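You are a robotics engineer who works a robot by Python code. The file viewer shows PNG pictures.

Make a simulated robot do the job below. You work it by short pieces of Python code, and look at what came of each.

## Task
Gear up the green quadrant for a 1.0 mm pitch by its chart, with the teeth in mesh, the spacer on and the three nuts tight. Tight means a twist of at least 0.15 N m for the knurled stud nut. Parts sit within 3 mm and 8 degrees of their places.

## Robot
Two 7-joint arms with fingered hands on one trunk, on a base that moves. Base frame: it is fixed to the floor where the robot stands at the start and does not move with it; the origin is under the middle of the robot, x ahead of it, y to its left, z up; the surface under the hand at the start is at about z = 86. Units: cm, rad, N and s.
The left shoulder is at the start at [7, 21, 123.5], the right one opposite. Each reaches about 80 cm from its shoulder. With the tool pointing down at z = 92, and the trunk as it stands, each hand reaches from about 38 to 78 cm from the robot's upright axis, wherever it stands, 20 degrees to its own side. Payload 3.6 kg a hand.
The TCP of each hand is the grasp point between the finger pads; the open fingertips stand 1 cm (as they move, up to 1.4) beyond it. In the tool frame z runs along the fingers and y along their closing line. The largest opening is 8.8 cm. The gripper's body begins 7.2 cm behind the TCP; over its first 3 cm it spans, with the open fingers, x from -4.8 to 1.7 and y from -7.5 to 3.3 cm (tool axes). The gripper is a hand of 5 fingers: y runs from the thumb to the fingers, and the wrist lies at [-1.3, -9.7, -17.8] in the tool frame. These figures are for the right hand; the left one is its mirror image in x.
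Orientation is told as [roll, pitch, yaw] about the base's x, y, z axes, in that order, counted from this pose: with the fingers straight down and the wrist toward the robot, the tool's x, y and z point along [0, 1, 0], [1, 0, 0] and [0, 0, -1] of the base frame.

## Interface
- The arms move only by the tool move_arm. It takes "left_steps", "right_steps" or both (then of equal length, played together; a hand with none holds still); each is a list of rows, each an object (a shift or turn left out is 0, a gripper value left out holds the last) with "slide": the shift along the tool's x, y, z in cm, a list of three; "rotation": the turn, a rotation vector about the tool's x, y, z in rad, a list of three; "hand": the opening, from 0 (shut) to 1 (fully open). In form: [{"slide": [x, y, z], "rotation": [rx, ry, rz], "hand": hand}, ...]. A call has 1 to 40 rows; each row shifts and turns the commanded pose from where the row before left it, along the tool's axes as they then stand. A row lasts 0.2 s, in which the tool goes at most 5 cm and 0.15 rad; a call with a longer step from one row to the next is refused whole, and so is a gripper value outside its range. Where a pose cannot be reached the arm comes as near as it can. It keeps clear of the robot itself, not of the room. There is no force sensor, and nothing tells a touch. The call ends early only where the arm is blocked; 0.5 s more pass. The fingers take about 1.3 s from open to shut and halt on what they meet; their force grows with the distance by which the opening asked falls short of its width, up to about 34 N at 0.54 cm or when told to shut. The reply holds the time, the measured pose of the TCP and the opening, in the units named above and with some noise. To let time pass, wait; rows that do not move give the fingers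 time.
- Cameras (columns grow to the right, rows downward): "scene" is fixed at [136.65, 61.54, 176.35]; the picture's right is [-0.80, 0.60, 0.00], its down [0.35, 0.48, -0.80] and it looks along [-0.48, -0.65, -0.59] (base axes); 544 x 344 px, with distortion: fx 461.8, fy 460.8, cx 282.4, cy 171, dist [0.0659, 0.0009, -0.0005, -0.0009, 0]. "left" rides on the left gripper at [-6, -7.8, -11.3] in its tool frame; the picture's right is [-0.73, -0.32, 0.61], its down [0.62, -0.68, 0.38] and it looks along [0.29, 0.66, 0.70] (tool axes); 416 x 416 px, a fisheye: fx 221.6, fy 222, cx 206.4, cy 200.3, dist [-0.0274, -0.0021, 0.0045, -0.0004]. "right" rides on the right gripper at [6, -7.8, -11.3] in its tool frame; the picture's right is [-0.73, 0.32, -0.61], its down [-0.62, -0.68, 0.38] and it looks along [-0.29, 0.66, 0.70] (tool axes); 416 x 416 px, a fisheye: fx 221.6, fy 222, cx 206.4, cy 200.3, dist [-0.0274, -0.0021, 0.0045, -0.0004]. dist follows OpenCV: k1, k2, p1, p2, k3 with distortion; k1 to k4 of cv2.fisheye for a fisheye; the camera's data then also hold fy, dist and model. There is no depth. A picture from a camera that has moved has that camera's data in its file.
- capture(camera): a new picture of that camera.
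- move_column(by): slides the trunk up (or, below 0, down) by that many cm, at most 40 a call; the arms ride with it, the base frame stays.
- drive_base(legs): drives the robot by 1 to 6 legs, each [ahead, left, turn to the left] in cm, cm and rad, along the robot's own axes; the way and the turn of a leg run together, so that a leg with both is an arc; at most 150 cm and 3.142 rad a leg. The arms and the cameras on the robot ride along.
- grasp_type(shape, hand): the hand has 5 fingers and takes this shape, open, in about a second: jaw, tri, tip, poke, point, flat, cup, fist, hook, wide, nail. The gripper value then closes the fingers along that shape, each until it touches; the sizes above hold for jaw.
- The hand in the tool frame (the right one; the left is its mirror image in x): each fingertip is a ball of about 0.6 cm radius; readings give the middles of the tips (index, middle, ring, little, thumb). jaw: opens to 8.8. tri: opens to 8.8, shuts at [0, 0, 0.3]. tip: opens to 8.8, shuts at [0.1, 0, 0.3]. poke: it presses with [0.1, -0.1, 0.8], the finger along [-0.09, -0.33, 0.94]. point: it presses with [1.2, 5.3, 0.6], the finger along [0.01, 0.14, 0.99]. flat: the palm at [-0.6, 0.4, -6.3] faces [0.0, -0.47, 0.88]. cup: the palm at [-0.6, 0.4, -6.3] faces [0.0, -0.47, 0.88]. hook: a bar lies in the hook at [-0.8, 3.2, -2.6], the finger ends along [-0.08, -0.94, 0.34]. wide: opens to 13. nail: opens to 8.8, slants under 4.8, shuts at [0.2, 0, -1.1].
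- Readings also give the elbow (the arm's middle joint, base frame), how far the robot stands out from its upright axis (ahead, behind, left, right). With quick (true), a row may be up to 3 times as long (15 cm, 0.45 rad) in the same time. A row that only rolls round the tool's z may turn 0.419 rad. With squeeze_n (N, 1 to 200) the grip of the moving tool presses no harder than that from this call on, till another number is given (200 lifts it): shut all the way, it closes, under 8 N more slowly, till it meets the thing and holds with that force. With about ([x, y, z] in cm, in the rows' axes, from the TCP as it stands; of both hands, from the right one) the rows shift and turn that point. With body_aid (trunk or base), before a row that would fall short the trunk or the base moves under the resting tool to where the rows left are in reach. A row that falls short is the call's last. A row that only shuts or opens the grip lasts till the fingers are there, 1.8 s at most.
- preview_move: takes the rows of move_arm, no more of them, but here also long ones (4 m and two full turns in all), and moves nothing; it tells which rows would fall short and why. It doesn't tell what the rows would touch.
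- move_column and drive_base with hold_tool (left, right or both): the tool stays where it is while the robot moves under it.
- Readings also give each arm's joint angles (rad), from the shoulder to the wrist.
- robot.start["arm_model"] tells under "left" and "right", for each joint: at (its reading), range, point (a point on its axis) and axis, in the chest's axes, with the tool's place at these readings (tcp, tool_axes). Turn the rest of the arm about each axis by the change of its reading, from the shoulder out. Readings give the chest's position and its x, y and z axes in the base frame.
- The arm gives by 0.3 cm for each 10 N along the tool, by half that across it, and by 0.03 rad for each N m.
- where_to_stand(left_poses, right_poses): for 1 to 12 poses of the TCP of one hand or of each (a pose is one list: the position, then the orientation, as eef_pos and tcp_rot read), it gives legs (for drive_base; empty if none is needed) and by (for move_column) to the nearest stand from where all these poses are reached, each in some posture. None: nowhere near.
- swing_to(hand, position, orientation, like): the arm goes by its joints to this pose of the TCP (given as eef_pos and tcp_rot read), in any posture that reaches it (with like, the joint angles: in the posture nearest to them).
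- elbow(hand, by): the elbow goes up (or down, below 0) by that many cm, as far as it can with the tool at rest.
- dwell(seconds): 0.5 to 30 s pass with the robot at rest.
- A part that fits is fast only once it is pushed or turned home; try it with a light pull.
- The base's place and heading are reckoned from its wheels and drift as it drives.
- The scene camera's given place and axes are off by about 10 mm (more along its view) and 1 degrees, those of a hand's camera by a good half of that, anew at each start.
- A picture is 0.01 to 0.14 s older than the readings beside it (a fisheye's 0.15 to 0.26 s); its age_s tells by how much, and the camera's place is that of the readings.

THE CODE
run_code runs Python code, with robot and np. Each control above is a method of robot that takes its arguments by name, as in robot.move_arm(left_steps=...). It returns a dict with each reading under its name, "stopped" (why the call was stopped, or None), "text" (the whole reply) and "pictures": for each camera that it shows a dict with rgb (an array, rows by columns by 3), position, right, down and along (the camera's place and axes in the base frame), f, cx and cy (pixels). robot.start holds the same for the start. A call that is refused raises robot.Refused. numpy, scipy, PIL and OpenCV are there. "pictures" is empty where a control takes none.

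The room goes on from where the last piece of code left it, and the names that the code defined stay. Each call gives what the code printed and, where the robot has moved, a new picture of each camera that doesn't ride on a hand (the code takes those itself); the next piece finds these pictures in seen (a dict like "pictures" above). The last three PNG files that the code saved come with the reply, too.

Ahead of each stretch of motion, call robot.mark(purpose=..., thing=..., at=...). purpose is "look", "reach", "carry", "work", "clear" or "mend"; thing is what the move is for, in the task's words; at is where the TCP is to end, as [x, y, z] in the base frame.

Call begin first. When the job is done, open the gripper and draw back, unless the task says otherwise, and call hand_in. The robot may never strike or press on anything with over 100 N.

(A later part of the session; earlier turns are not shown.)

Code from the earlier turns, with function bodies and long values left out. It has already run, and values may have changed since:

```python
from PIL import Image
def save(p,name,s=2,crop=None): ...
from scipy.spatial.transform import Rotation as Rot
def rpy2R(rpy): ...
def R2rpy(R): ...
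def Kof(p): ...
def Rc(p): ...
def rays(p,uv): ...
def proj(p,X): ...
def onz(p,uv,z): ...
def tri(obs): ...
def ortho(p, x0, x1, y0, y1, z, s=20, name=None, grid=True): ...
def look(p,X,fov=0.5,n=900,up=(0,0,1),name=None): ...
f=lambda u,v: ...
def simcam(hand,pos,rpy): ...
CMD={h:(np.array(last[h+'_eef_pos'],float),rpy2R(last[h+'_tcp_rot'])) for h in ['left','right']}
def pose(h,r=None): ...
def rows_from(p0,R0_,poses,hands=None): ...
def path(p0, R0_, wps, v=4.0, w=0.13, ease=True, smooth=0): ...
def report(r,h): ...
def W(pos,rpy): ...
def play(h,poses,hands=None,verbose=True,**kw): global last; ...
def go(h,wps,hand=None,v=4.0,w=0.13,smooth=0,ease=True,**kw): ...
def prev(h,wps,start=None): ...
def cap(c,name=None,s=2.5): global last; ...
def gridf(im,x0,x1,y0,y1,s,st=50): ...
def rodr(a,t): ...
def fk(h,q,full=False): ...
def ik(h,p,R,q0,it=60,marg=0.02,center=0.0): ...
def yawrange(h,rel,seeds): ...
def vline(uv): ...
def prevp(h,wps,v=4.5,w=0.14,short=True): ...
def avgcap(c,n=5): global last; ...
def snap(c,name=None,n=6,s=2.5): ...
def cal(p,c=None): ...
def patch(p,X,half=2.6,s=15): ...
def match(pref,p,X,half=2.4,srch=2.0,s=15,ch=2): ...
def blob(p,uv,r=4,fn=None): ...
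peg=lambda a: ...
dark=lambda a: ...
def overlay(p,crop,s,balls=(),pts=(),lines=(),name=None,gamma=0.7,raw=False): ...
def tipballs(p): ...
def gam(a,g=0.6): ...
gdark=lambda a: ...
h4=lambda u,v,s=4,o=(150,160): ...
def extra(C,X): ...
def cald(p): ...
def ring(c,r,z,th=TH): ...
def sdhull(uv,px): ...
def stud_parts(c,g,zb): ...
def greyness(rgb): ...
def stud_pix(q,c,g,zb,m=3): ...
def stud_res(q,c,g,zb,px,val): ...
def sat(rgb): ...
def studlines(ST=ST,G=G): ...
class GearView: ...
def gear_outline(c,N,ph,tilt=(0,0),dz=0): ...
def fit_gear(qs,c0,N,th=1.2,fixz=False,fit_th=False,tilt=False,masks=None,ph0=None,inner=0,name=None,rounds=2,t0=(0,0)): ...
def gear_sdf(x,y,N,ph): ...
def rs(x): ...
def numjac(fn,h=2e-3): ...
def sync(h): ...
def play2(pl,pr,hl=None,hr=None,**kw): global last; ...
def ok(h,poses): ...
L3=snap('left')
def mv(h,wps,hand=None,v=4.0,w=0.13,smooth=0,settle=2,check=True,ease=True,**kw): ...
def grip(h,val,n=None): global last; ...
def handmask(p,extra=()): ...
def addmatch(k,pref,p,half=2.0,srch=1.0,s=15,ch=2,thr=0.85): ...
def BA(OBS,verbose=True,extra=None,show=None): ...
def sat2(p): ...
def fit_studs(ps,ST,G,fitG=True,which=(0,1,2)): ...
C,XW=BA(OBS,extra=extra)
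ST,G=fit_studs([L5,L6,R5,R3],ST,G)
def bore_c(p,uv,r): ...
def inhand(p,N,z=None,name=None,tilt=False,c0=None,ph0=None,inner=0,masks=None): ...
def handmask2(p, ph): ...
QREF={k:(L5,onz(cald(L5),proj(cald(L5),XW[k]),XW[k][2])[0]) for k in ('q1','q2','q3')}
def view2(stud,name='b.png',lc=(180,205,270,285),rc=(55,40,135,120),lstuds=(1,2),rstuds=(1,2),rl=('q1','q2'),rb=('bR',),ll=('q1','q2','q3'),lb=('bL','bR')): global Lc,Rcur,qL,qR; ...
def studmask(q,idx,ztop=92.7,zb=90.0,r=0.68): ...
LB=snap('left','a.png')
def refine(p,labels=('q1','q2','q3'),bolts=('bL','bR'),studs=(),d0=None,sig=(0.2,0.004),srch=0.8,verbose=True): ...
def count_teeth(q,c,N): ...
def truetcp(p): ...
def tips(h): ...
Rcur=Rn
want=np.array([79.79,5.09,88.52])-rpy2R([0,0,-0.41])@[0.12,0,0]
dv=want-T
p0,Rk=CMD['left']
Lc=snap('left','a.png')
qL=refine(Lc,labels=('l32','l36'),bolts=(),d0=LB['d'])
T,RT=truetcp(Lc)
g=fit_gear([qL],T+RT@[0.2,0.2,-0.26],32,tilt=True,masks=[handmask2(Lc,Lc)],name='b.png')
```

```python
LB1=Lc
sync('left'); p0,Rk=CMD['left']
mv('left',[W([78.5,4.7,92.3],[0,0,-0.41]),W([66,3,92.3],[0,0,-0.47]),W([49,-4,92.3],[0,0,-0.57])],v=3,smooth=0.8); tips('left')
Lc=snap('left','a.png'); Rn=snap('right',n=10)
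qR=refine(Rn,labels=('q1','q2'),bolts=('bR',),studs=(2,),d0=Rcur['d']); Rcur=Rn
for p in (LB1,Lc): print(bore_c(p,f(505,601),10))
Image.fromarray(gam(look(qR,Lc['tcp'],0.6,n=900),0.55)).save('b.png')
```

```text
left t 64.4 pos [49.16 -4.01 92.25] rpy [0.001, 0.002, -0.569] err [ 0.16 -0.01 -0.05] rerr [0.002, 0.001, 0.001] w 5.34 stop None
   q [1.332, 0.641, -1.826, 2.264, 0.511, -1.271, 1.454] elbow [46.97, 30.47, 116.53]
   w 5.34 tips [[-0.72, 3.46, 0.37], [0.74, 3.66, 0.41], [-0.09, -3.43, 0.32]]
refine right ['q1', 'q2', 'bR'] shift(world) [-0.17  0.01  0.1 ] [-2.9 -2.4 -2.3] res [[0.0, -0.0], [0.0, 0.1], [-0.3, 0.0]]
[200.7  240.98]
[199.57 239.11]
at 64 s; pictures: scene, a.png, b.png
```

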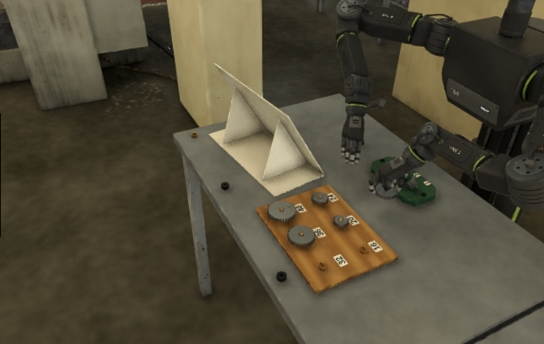

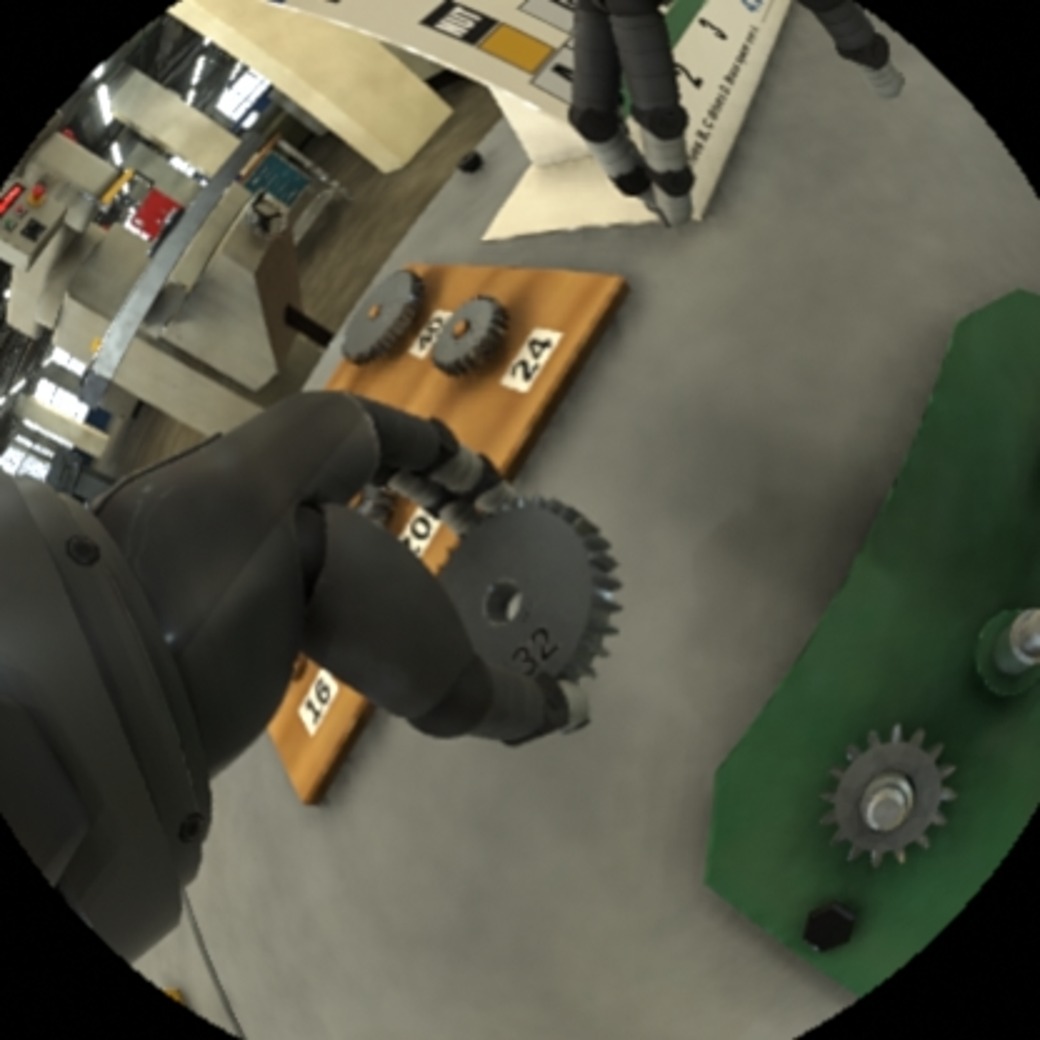

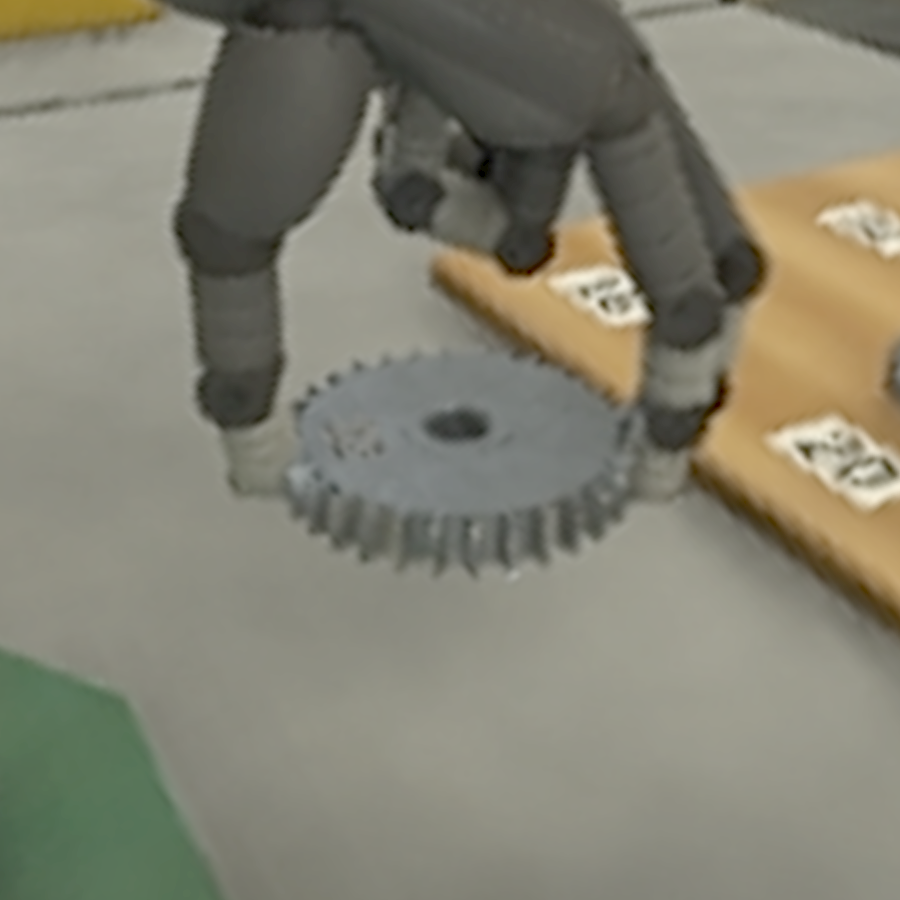

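```python
QREF['l24']=(L3,QREF['l24'][1]); QREF['l20']=(L3,QREF['l20'][1])
qL=refine(Lc,labels=('l24','l16'),bolts=('bL',),d0=None); T,RT=truetcp(Lc)
gA2=fit_gear([qL],[ST[0][0],ST[0][1],90.05],16,fixz=True,masks=[studmask(qL,[0])],name='a.png'); print('A',gA2)
gB=fit_gear([qL,qR],T+RT@[0.3,0.1,-0.2],32,tilt=True,masks=[handmask2(Lc,Lc),handmask2(Rcur,Lc)],name='b.png'); gt=RT.T@(gB['c']-T); print('B',gB,gt,T-Lc['tcp'],R2rpy(RT))
def mesh_phase(c1,N1,ph1,c2,N2):
    al=np.arctan2(c2[1]-c1[1],c2[0]-c1[0]); p1=2*np.pi/N1; p2=2*np.pi/N2
    u=(ph1-al+p1/2)%p1-p1/2
    return (al+np.pi-u*N1/N2+p2/2)%p2
want=mesh_phase(ST[0],16,gA2['ph'],ST[1],32); p2=2*np.pi/32; dy=(want-gB['ph']+p2/2)%p2-p2/2; print(want,dy)
```

```text
refine left ['l24', 'bL'] shift(world) [ 0.47  0.14 -0.17] [ 1.3 -1.1 -1.5] res [[0.0, 0.0], [-0.1, -0.0]]
A {'c': array([38.29, -3.21, 90.05]), 'ph': np.float64(0.35377118599725144), 'th': np.float64(1.2), 'tilt': array([0., 0.]), 'rms': np.float64(6.038938480207429)}
B {'c': array([49.89, -3.56, 92.37]), 'ph': np.float64(0.007562376962402858), 'th': np.float64(1.2), 'tilt': array([ 0.02, -0.  ]), 'rms': np.float64(10.775397799548687)} [ 0.39  0.04 -0.27] [ 0.49  0.14 -0.16] [ 0.    0.   -0.57]
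0.11115227285083362 -0.09275964496093131
at 64 s; pictures: a.png, b.png
```

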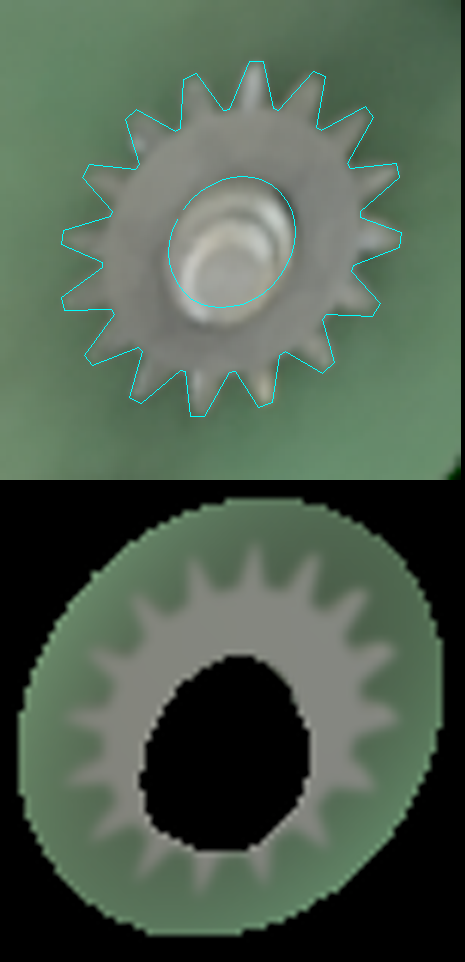

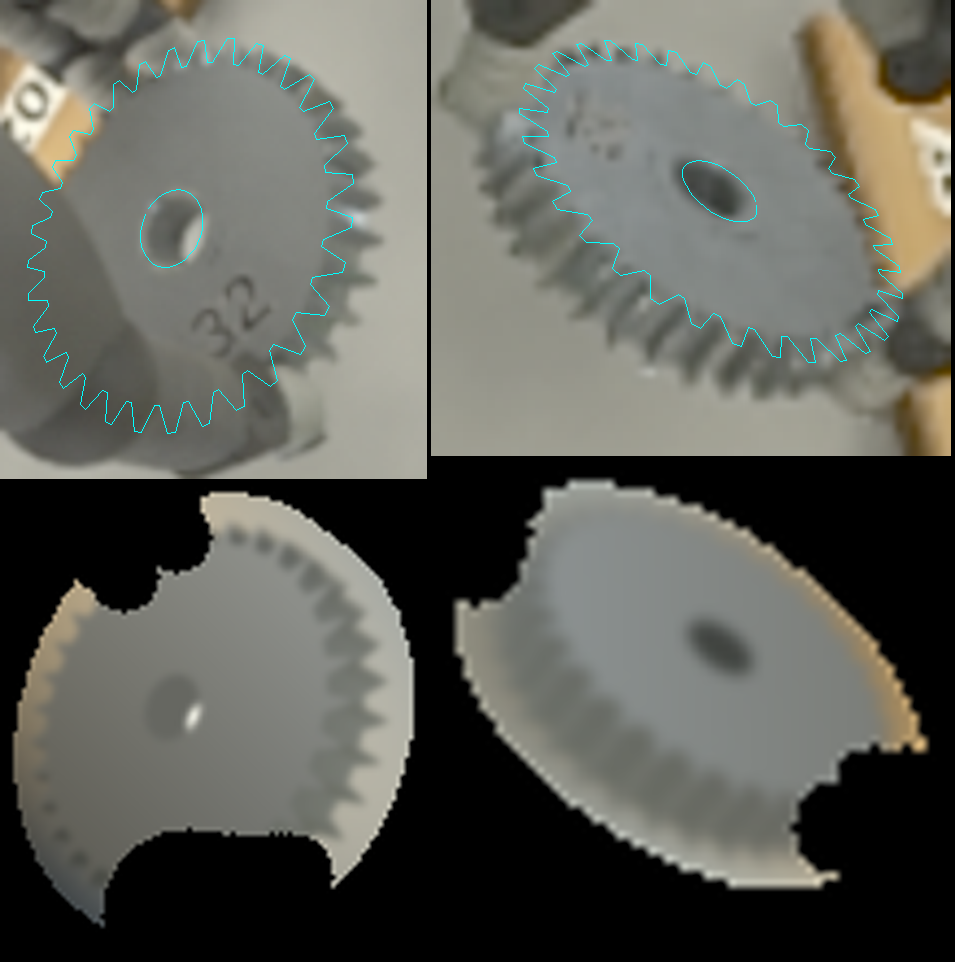

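```python
yawB=-0.569-0.093; Rg=rpy2R([0,0,yawB]); tgt=np.array([ST[1][0],ST[1][1],94.2])-Rg@gt-[0.3,0.1,-0.1]
sync('left')
mv('left',[W([46.5,-4.8,95.2],[0,0,-0.6]),(np.array([tgt[0]+1.2,tgt[1]+0.3,95.0]),Rg),(tgt,Rg)],v=2.2,smooth=0.6,settle=3)
def view3(stud,N,gt,ph0=None,inner=0,ll=('q1','q2','q3'),lb=('bL','bR'),ls=(),rs=(),rl=('q1','q2'),rb=('bR',),smask=(),name='b.png',lc=(160,175,290,305),tilt=True,rsz=50):
    global Lc,Rcur,qL,qR,T,RT
    Lc=snap('left'); Rn=snap('right',n=10)
    qL=refine(Lc,labels=ll,bolts=lb,studs=ls); qR=refine(Rn,labels=rl,bolts=rb,studs=rs,d0=Rcur['d']); Rcur=Rn; T,RT=truetcp(Lc)
    mk=[handmask2(Lc,Lc)|studmask(qL,smask,zb=min(92.4,T[2])),handmask2(dict(qR,name='scene',d=0) if False else Rcur,dict(Lc,tcp=T,R=RT))|studmask(qR,smask,zb=min(92.4,T[2]))]
    g=fit_gear([qL,qR],T+RT@gt,N,tilt=tilt,masks=mk,ph0=ph0,inner=inner)
    n=Rot.from_rotvec([*g['tilt'],0]).apply([0,0,1]); g['off']=(g['c']-0.6*n)[:2]-ST[stud]
    print('gear',g['c'],'ph %.3f'%g['ph'],'tilt',g['tilt'].round(3).tolist(),'off',g['off'],'tool',RT.T@(g['c']-T),'true tcp',T); tips('left')
    ax=[np.array([[ST[stud][0],ST[stud][1],z] for z in np.linspace(88.8,95.8,8)]),np.array(g['c'])+ring([0,0],0.6,0)]
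    u=proj(qR,g['c']-[0,0,1.2])[0].astype(int); rc=(u[0]-rsz,u[1]-rsz,u[0]+rsz,u[1]+rsz)
    a=[overlay(qL,lc,700/(lc[3]-lc[1]),lines=ax,raw=True),overlay(qR,rc,700/(rc[3]-rc[1]),lines=ax,raw=True)]
    hh=min(x.shape[0] for x in a); Image.fromarray(np.hstack([x[:hh] for x in a])).save(name)
    return g
g=view3(1,32,gt,ph0=want,ls=(2,),rs=(2,)); print('want',want)
save(Lc,'a.png',2.5)
```

```text
left t 67.4 pos [35.61 -7.92 94.2 ] rpy [0.001, -0.002, -0.665] err [-0.26  0.06  0.17] rerr [-0.0, -0.002, -0.003] w 5.3 stop None
   q [1.719, 0.077, -2.194, 2.485, 0.557, -1.417, 2.175] elbow [49.66, 13.63, 126.48]
refine left ['q1', 'q2', 'q3', 'bL', 'bR'] shift(world) [ 0.   -0.1  -0.12] [-1.   0.7 -1.3] res [[-0.1, -0.1], [0.1, -0.1], [0.2, -0.1], [-0.2, 0.3], [0.1, -0.4]]
refine right ['q2', 'bR'] shift(world) [-0.15  0.05  0.19] [-4.2 -2.3  0.3] res [[0.0, 0.1], [-0.1, 0.0]]
gear [35.91 -7.59 94.11] ph 0.154 tilt [0.007, 0.146] off [-0.62  0.01] tool [ 0.55 -0.04 -0.04] true tcp [35.6  -8.04 94.08]
   w 5.3 tips [[-0.72, 3.46, 0.37], [0.79, 3.75, 0.43], [-0.09, -3.43, 0.32]]
want 0.11115227285083362
at 67 s; pictures: scene, b.png, a.png
```

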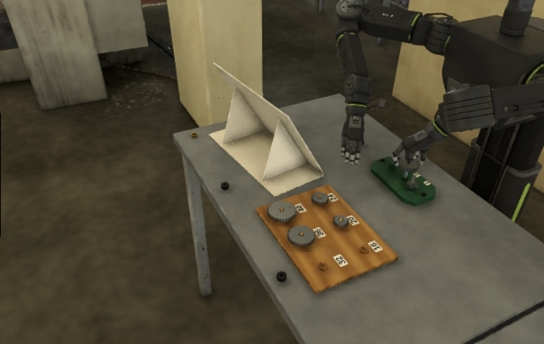

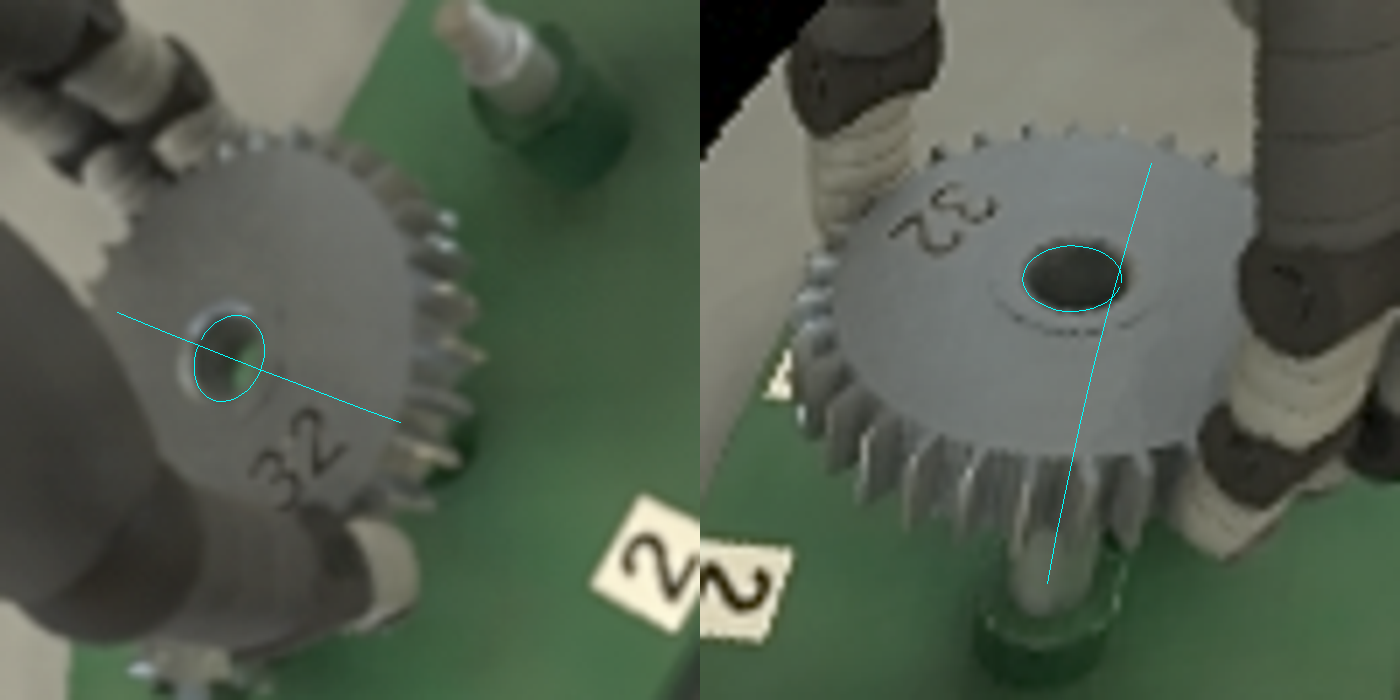

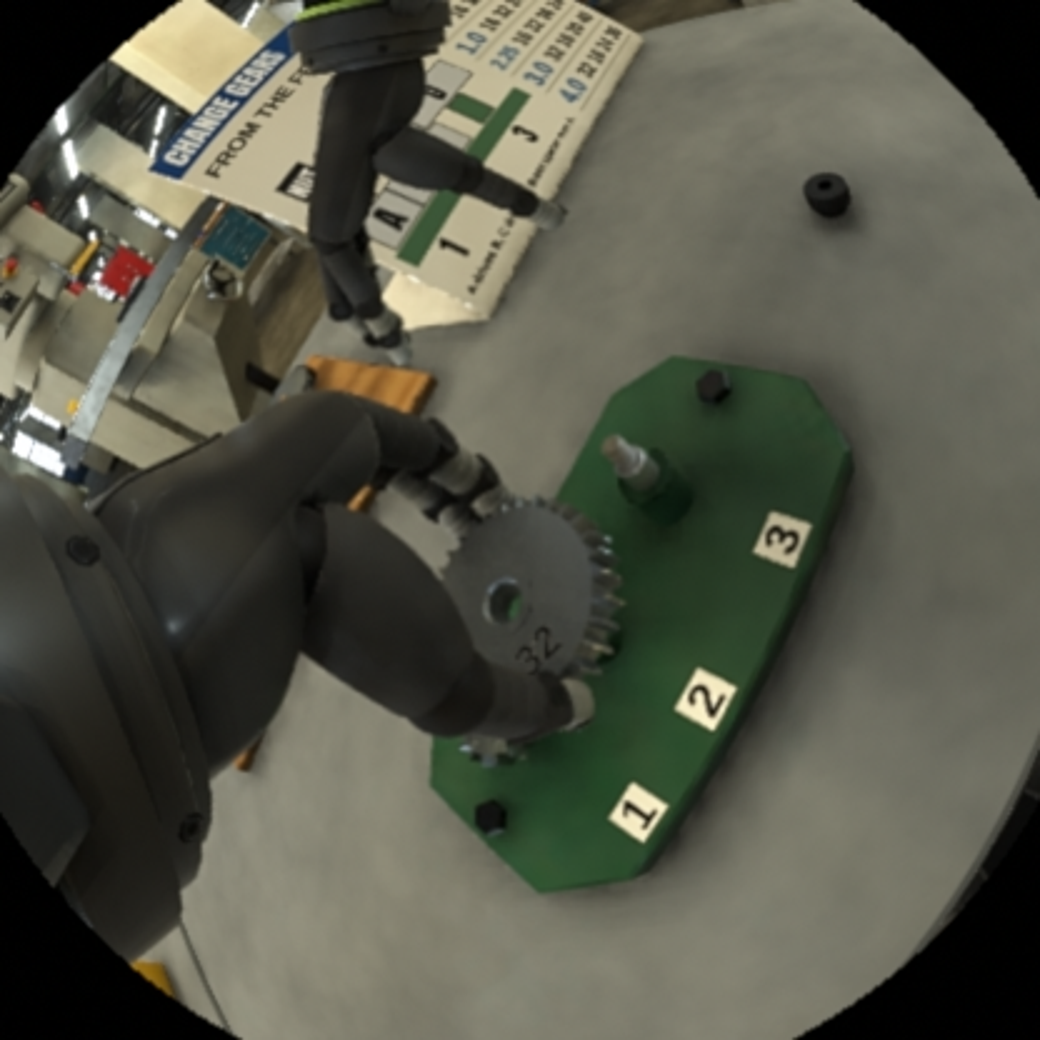

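```python
gl=fit_gear([qL],T+RT@gt,32,fixz=True,tilt=True,masks=[handmask2(Lc,Lc)],ph0=want); print(gl,RT.T@(gl['c']-T))
u=proj(qR,g['c']-[0,0,1.2])[0].astype(int); rc=(u[0]-50,u[1]-50,u[0]+50,u[1]+50)
def zpix(crop,sz,x,y): s=sz/(crop[3]-crop[1]); return np.array([crop[0]+(x+.5)/s-.5,crop[1]+(y+.5)/s-.5])
X=tri([(qL,zpix((160,175,290,305),700,224,357)),(qR,zpix(rc,700,378,277))]); print(X,RT.T@(X[0]-T))
c=X[0]
def gl_(c,N,ph,tl=(0,0)): 
    Rg=Rot.from_rotvec([tl[0],tl[1],0]).as_matrix()
    return [c+ring([0,0],N*.1-.25,0,np.linspace(0,2*np.pi,73))@Rg.T,gear_outline(c,N,ph,tl,dz=-1.1),c+ring([0,0],.6,0)@Rg.T]
a=[overlay(qL,(160,175,290,305),700/130,lines=gl_(c,32,gl['ph']),raw=True),overlay(qR,rc,7,lines=gl_(c,32,gl['ph']),raw=True)]
Image.fromarray(np.hstack([x[:699] for x in a])).save('b.png')
```

```text
{'c': array([35.78, -7.61, 94.35]), 'ph': np.float64(0.14088871789170634), 'th': np.float64(1.2), 'tilt': array([0.01, 0.09]), 'rms': np.float64(10.91629319791375)} [ 0.45 -0.12 -0.27]
(array([35.97, -7.58, 94.13]), [array([ 0., -0.]), array([ 0., -0.])]) [ 0.59  0.   -0.05]
at 67 s; pictures: b.png
```

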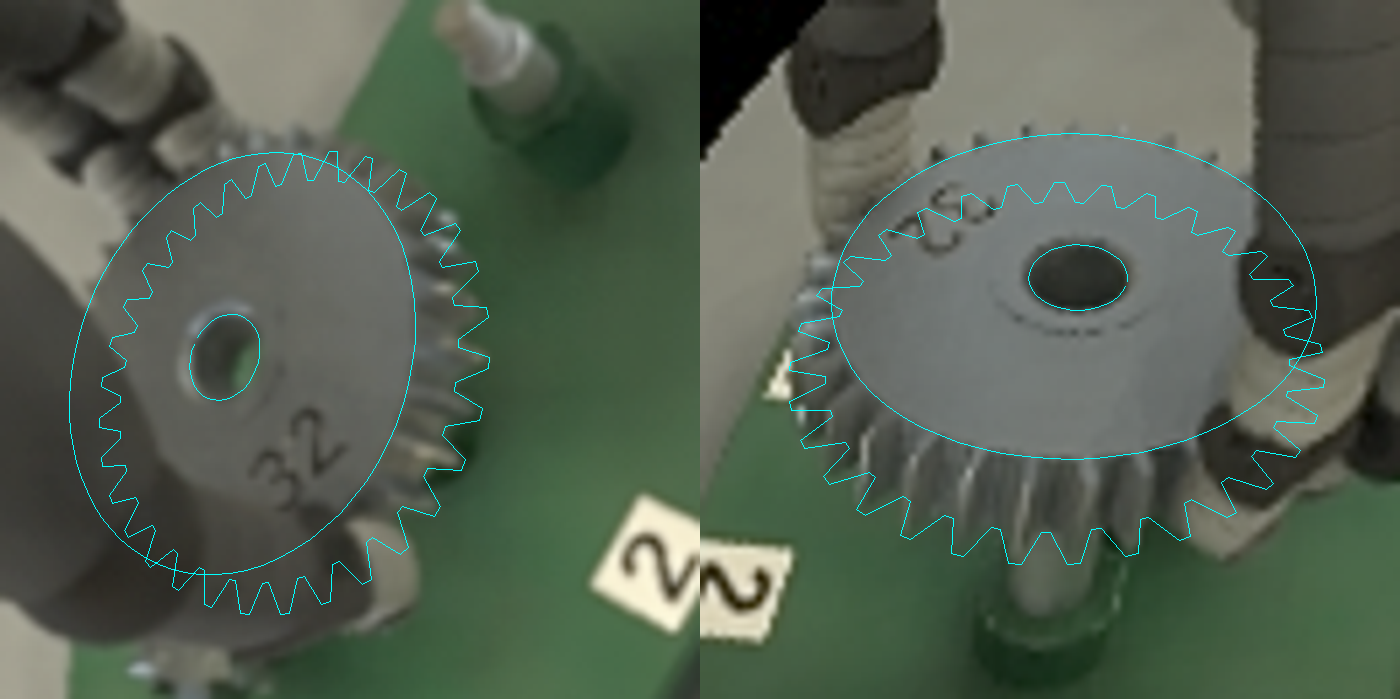

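```python
def tipphase(q,uvs,c,N,dz):
    X=onz(q,uvs,c[2]+dz)-c; a=np.arctan2(X[:,1],X[:,0]); p=2*np.pi/N
    print('r',np.hypot(X[:,0],X[:,1]),'ph',(a%p).round(3).tolist())
tipphase(qR,[zpix(rc,700,x-700,y) for x,y in [(938,153),(980,138),(1027,131),(1075,128),(1120,130),(1168,141),(1213,157)]],c,32,-0.2)
tipphase(qR,[zpix(rc,700,x-700,y) for x,y in [(865,500),(910,525),(965,540),(1135,545)]],c,32,-1.0)
tipphase(qL,[zpix((160,175,290,305),700,x,y) for x,y in [(487,356),(478,300),(472,408),(460,462),(435,505)]],c,32,-1.0)
```

```text
r [3.37 3.4  3.37 3.39 3.42 3.4  3.39] ph [0.124, 0.134, 0.138, 0.138, 0.152, 0.143, 0.135]
r [3.32 3.31 3.27 3.36] ph [0.133, 0.139, 0.15, 0.15]
r [3.42 3.34 3.31 3.39 3.37] ph [0.159, 0.19, 0.156, 0.147, 0.16]
at 67 s; pictures: none, as the robot has not moved
```

```python
def nudge(h,dv,dyaw=0,about=None,v=0.5,settle=3,w=0.05,**kw):
    p0,Rk=CMD[h]; Rz=Rot.from_euler('z',dyaw).as_matrix()
    a=np.zeros(3) if about is None else Rk@np.array(about)
    return mv(h,[(p0+a-Rz@a+np.array(dv),Rz@Rk)],v=v,w=w,settle=settle,**kw)
gt=np.array([0.55,0.0,-0.1])
nudge('left',[0.47,0.0,-0.25],-0.03,gt)
from scipy.ndimage import map_coordinates
def bore_fit(q,c,r=0.6,span=0.22):
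    # centre of the dark bore in the top plane: returns its pixel
    th=np.linspace(0,2*np.pi,48,endpoint=False); im=q['rgb'].astype(float).mean(-1); best=None
    ds=np.arange(-0.45,0.451,0.03)
    def samp(cc,rr): uv=proj(q,ring(cc,rr,c[2],th)); return map_coordinates(im,[uv[:,1],uv[:,0]],order=1)
    sc=np.array([[np.sort(samp([c[0]+a,c[1]+b],r+0.12)-samp([c[0]+a,c[1]+b],r-0.12))[8:-4].mean() for b in ds] for a in ds])
    i,j=np.unravel_index(sc.argmax(),sc.shape); return proj(q,[c[0]+ds[i],c[1]+ds[j],c[2]])[0]
UVL=zpix((160,175,290,305),700,224,357)
def view4(stud,N,gt,ph,uvl,ll=('q1','q2','q3'),lb=('bL','bR'),ls=(),rs=(),rl=('q1','q2'),rb=('bR',),name='b.png',lc=(160,175,290,305),rsz=50,usebore=True):
    global Lc,Rcur,qL,qR,T,RT,rc
    Lc=snap('left'); Rn=snap('right',n=10)
    qL=refine(Lc,labels=ll,bolts=lb,studs=ls); qR=refine(Rn,labels=rl,bolts=rb,studs=rs,d0=Rcur['d']); Rcur=Rn; T,RT=truetcp(Lc)
    c=onz(qL,[uvl],(T+RT@gt)[2])[0]; print('by left ray',c,c[:2]-ST[stud])
    if usebore:
        c,e=tri([(qL,uvl),(qR,bore_fit(qR,c))]); print('triangulated',c,'off',c[:2]-ST[stud],e,'tool',RT.T@(c-T))
    print('true tcp',T,'yaw',R2rpy(RT).round(3).tolist()); tips('left')
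    ax=[np.array([[ST[stud][0],ST[stud][1],z] for z in np.linspace(88.8,95.8,8)])]+gl_(c,N,ph)
    u=proj(qR,c-[0,0,1.2])[0].astype(int); rc=(u[0]-rsz,u[1]-rsz,u[0]+rsz,u[1]+rsz)
    a=[overlay(qL,lc,700/(lc[3]-lc[1]),lines=ax,raw=True),overlay(qR,rc,700/(rc[3]-rc[1]),lines=ax,raw=True)]
    hh=min(x.shape[0] for x in a); Image.fromarray(np.hstack([x[:hh] for x in a])).save(name)
    return c
c=view4(1,32,gt,want,UVL,ls=(2,),rs=(2,))
```

```text
left t 68.7 pos [36.08 -7.74 93.74] rpy [0.002, 0.003, -0.692] err [-0.25  0.23 -0.04] rerr [0.003, 0.001, -0.0] w 5.3 stop None
   q [1.724, 0.098, -2.211, 2.48, 0.534, -1.377, 2.145] elbow [49.95, 14.29, 126.54]
refine left ['q1', 'q2', 'q3', 'bL', 'bR'] shift(world) [ 0.05 -0.15 -0.01] [-1.5  1.6 -1.2] res [[-0.1, -0.0], [0.0, -0.1], [0.1, -0.3], [-0.3, 0.1], [0.1, -0.4]]
refine right ['q2', 'bR'] shift(world) [-0.14  0.05  0.17] [-4.  -1.6  0.7] res [[0.0, 0.1], [-0.1, 0.2]]
by left ray [36.38 -7.45 93.81] [-0.05  0.14]
triangulated [36.43 -7.44 93.8 ] off [-0.01  0.16] [array([-0.4,  0. ]), array([-0.3,  0.2])] tool [ 0.57 -0.06 -0.09]
true tcp [36.11 -7.92 93.71] yaw [-0.0, 0.003, -0.693]
   w 5.3 tips [[-0.81, 3.57, 0.39], [0.66, 3.7, 0.4], [0.02, -3.42, 0.32]]
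at 69 s; pictures: scene, b.png
```

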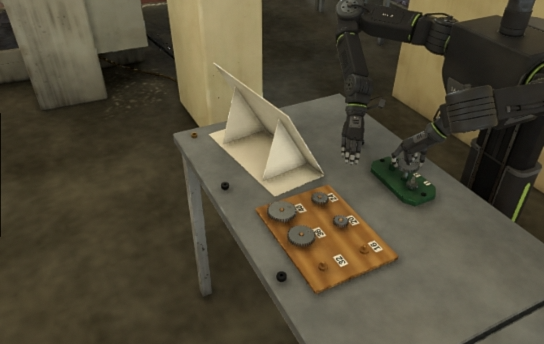

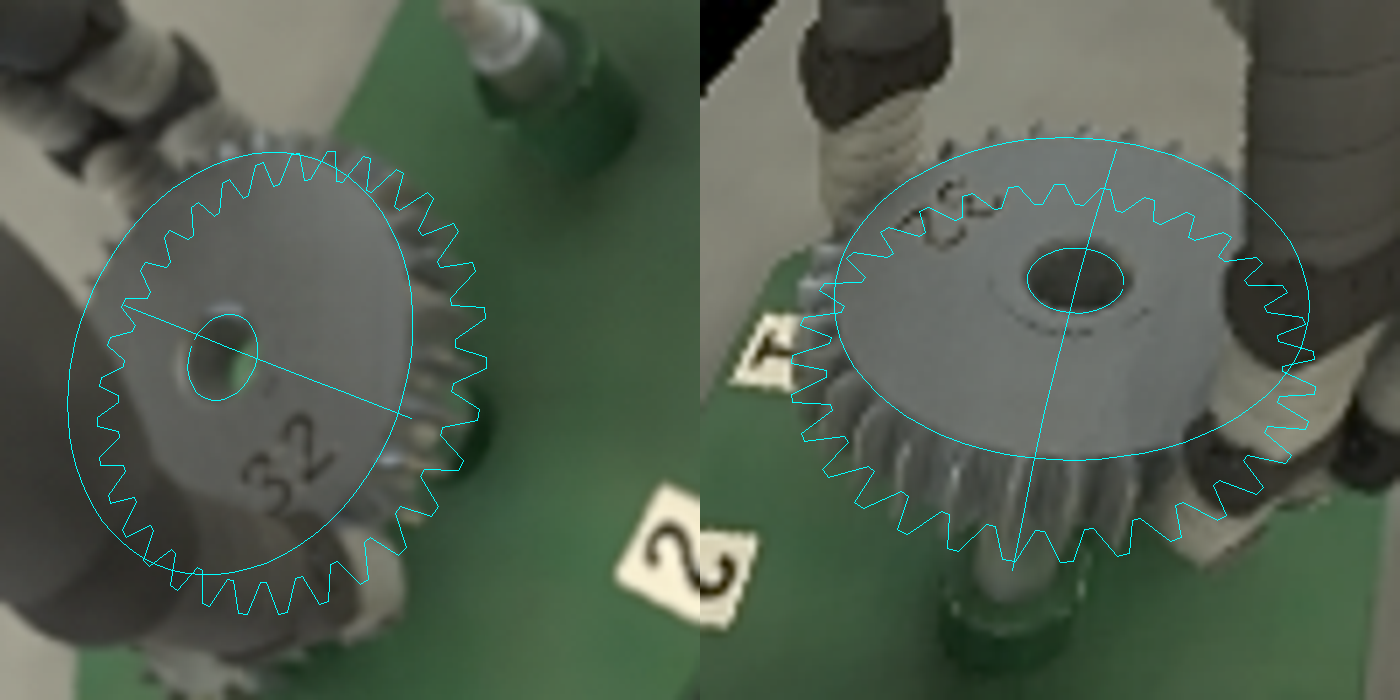

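```python
p0,Rk=CMD['left']
mv('left',[(p0+[0,-0.15,-0.15],Rk),(p0+[0,-0.15,-0.95],Rk)],v=0.35,settle=2)
UVL=zpix((160,175,290,305),700,222,357)
c=view4(1,32,gt,want,UVL,ls=(2,),rs=(2,),usebore=False)
```

```text
left t 70.0 pos [36.05 -7.8  92.85] rpy [0.002, 0.003, -0.692] err [-0.28  0.32  0.02] rerr [0.003, 0.001, -0.0] w 5.3 stop None
   q [1.696, 0.089, -2.234, 2.457, 0.504, -1.379, 2.147] elbow [49.6, 14.1, 125.71]
refine left ['q1', 'q2', 'q3', 'bL', 'bR'] shift(world) [ 0.01  0.03 -0.04] [-0.4  1.   0.3] res [[-0.1, -0.1], [0.1, -0.1], [0.2, -0.2], [-0.9, 0.2], [0.4, -0.8]]
refine right ['q2', 'bR'] shift(world) [-0.14  0.04  0.11] [-1.5 -1.8  0.4] res [[0.0, 0.0], [-0.0, 0.2]]
by left ray [36.4  -7.55 92.9 ] [-0.04  0.04]
true tcp [36.05 -7.77 92.8 ] yaw [0.001, 0.003, -0.692]
   w 5.3 tips [[-0.81, 3.57, 0.39], [0.66, 3.7, 0.4], [0.02, -3.42, 0.32]]
at 70 s; pictures: scene, b.png
```

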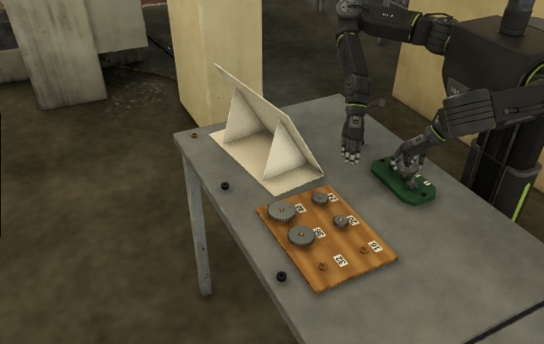

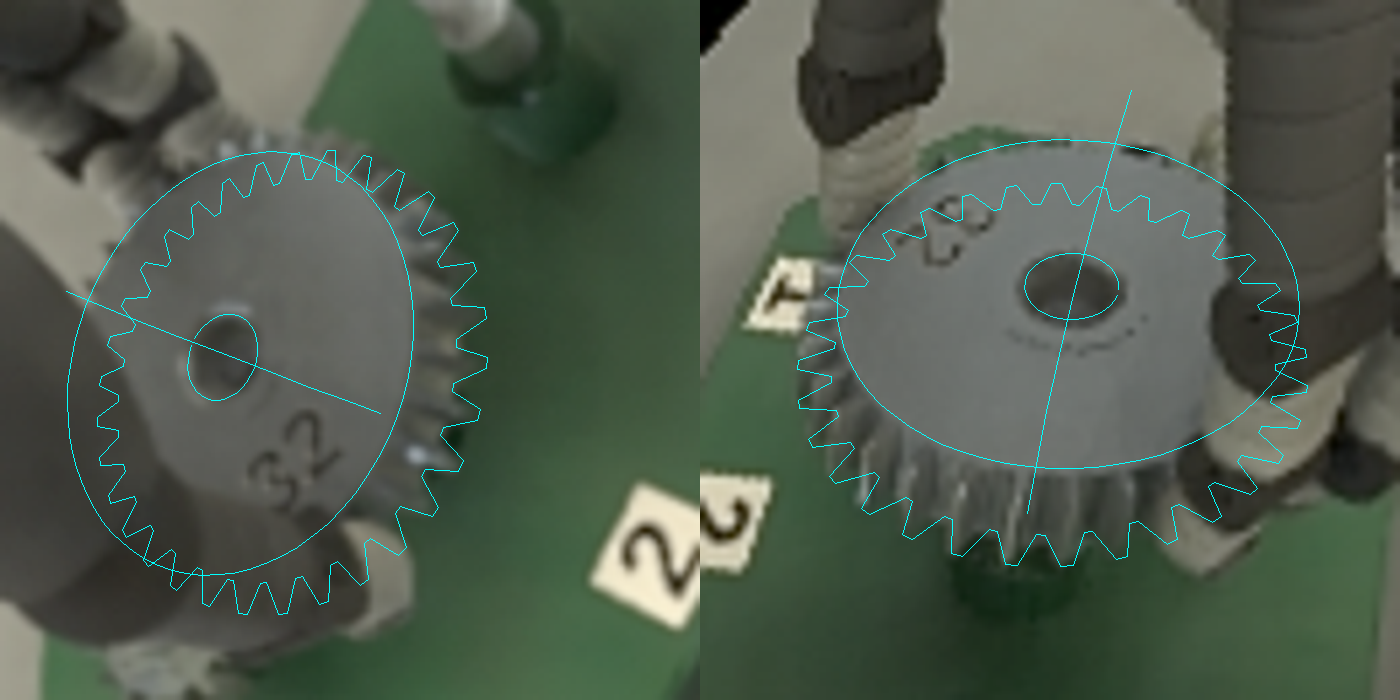

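```python
p0,Rk=CMD['left']
mv('left',[(p0+[0.02,-0.03,-2.8],Rk)],v=0.4,settle=2)
c=view4(1,32,gt,want,UVL,ls=(),rs=(),usebore=False,lb=('bR',))
save(Lc,'a.png',2.5)
```

```text
left t 72.3 pos [36.02 -7.85 89.98] rpy [0.002, 0.003, -0.692] err [-0.33  0.3  -0.05] rerr [0.003, 0.001, -0.0] w 5.29 stop None
   q [1.63, 0.066, -2.297, 2.402, 0.426, -1.374, 2.166] elbow [49.57, 13.1, 123.65]
refine left ['q1', 'q2', 'q3', 'bR'] shift(world) [ 0.07 -0.04  0.12] [-0.8 -2.  -1.9] res [[-0.0, 0.0], [0.0, -0.1], [0.0, 0.1], [-0.1, -0.4]]
refine right ['q2', 'bR'] shift(world) [-0.09 -0.02  0.07] [ 0.4  0.8 -0.5] res [[0.0, -0.0], [-0.1, 0.1]]
by left ray [36.29 -7.64 90.23] [-0.15 -0.04]
true tcp [36.12 -7.92 90.13] yaw [0.003, 0.001, -0.694]
   w 5.29 tips [[-0.79, 3.59, 0.3], [0.82, 3.63, 0.27], [0.02, -3.42, 0.32]]
at 72 s; pictures: scene, b.png, a.png
```

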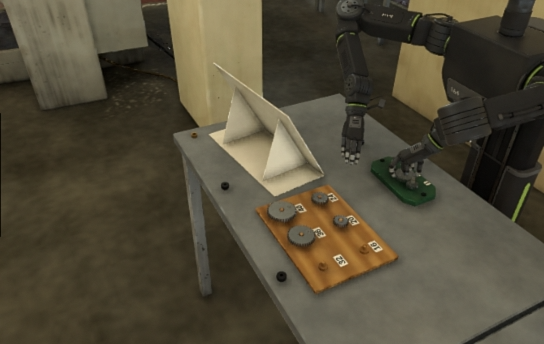

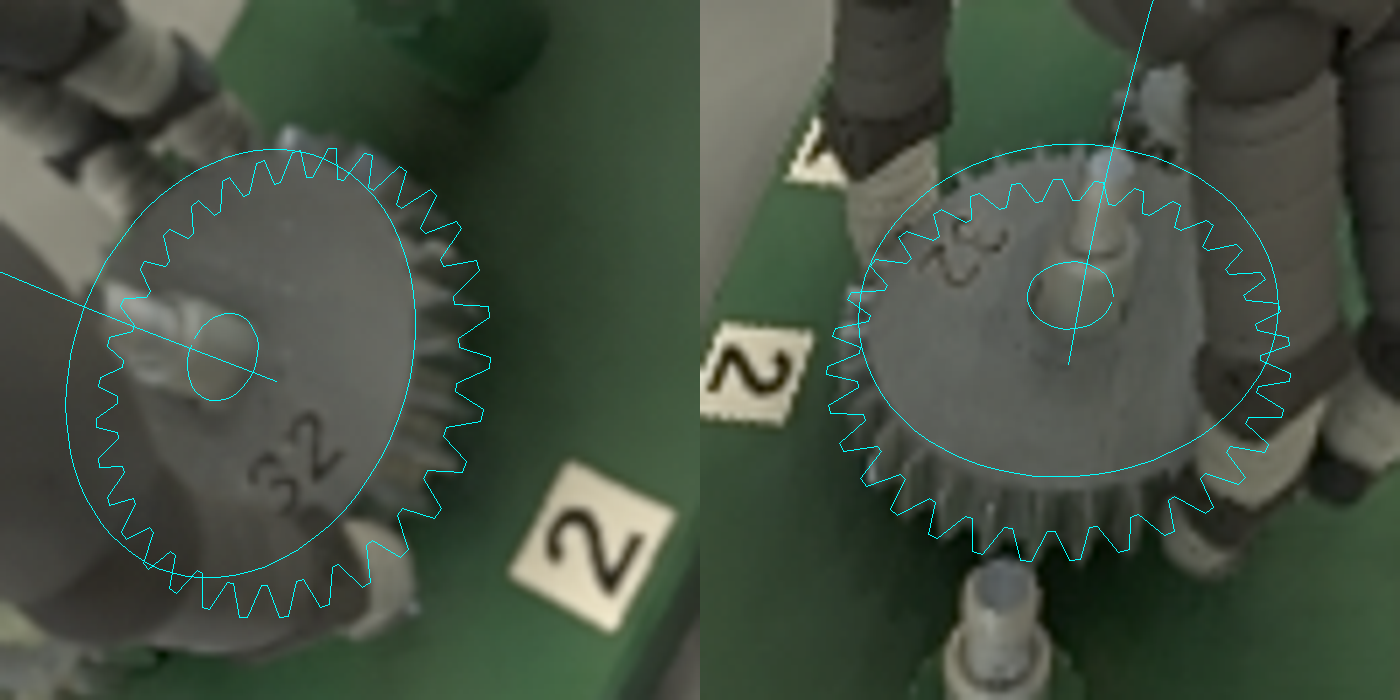

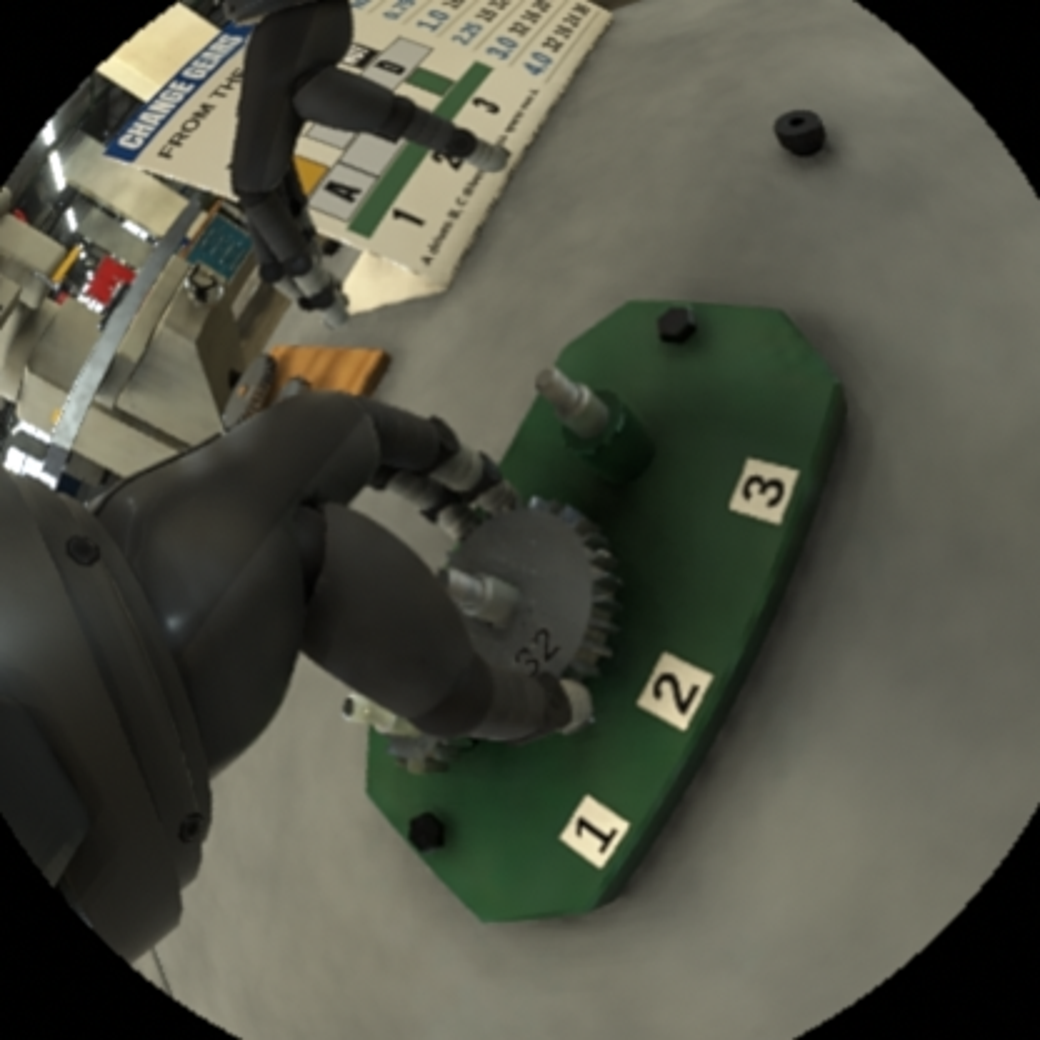

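```python
robot.mark(purpose='clear',thing='gear 32 (B) on stud 2',at=[36.1,-7.9,96])
grip('left',0.9)
sync('right')
for tg,yw in [([45,-26.5,94],0.62),([45,-26,94],0.7)]:
    pr=path(*CMD['right'],[W(tg,[0,0,yw])],v=2); print(ok('right',pr))
    p=simcam('right',tg,[0,0,yw]); print(p['position'],(proj(p,[[36.4,-7.6,94.5],[35.6,-13.6,94.5],[31.8,-13.6,94.5],XW['q2'],XW['q3'],XW['bR']])*2.5).round().tolist())
p0,Rk=CMD['left']
mv('left',[(p0+[0.3,0,4.5],Rk),(p0+[5,1.5,6.5],Rk)],v=2.5,smooth=0.5)
LA2=snap('left','a.png')
```

```text
left t 74.0 pos [36.19 -7.82 90.13] rpy [0.002, 0.003, -0.692] err [-0.16  0.33  0.1 ] rerr [0.003, 0.001, -0.0] w 7.92 stop None
   q [1.63, 0.068, -2.299, 2.4, 0.422, -1.37, 2.164] elbow [49.35, 13.7, 123.19]
   tips [[-0.72, 4.28, 0.42], [0.83, 4.54, 0.3], [0.03, -4.72, 0.23]]
True
[ 35.17 -26.15 105.3 ] [[118.0, 113.0], [83.0, 223.0], [-41.0, 239.0], [-9.0, 250.0], [-41.0, 370.0], [72.0, 493.0]]
True
[ 35.17 -26.44 105.3 ] [[157.0, 112.0], [117.0, 216.0], [-5.0, 221.0], [24.0, 237.0], [-15.0, 351.0], [88.0, 481.0]]
left t 75.7 pos [40.9  -6.16 96.58] rpy [0.001, -0.003, -0.693] err [-0.45  0.49  0.05] rerr [-0.001, -0.003, -0.001] w 7.92 stop None
   q [1.88, 0.284, -2.213, 2.48, 0.599, -1.182, 2.004] elbow [49.14, 20.09, 130.81]
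at 76 s; pictures: scene, a.png
```

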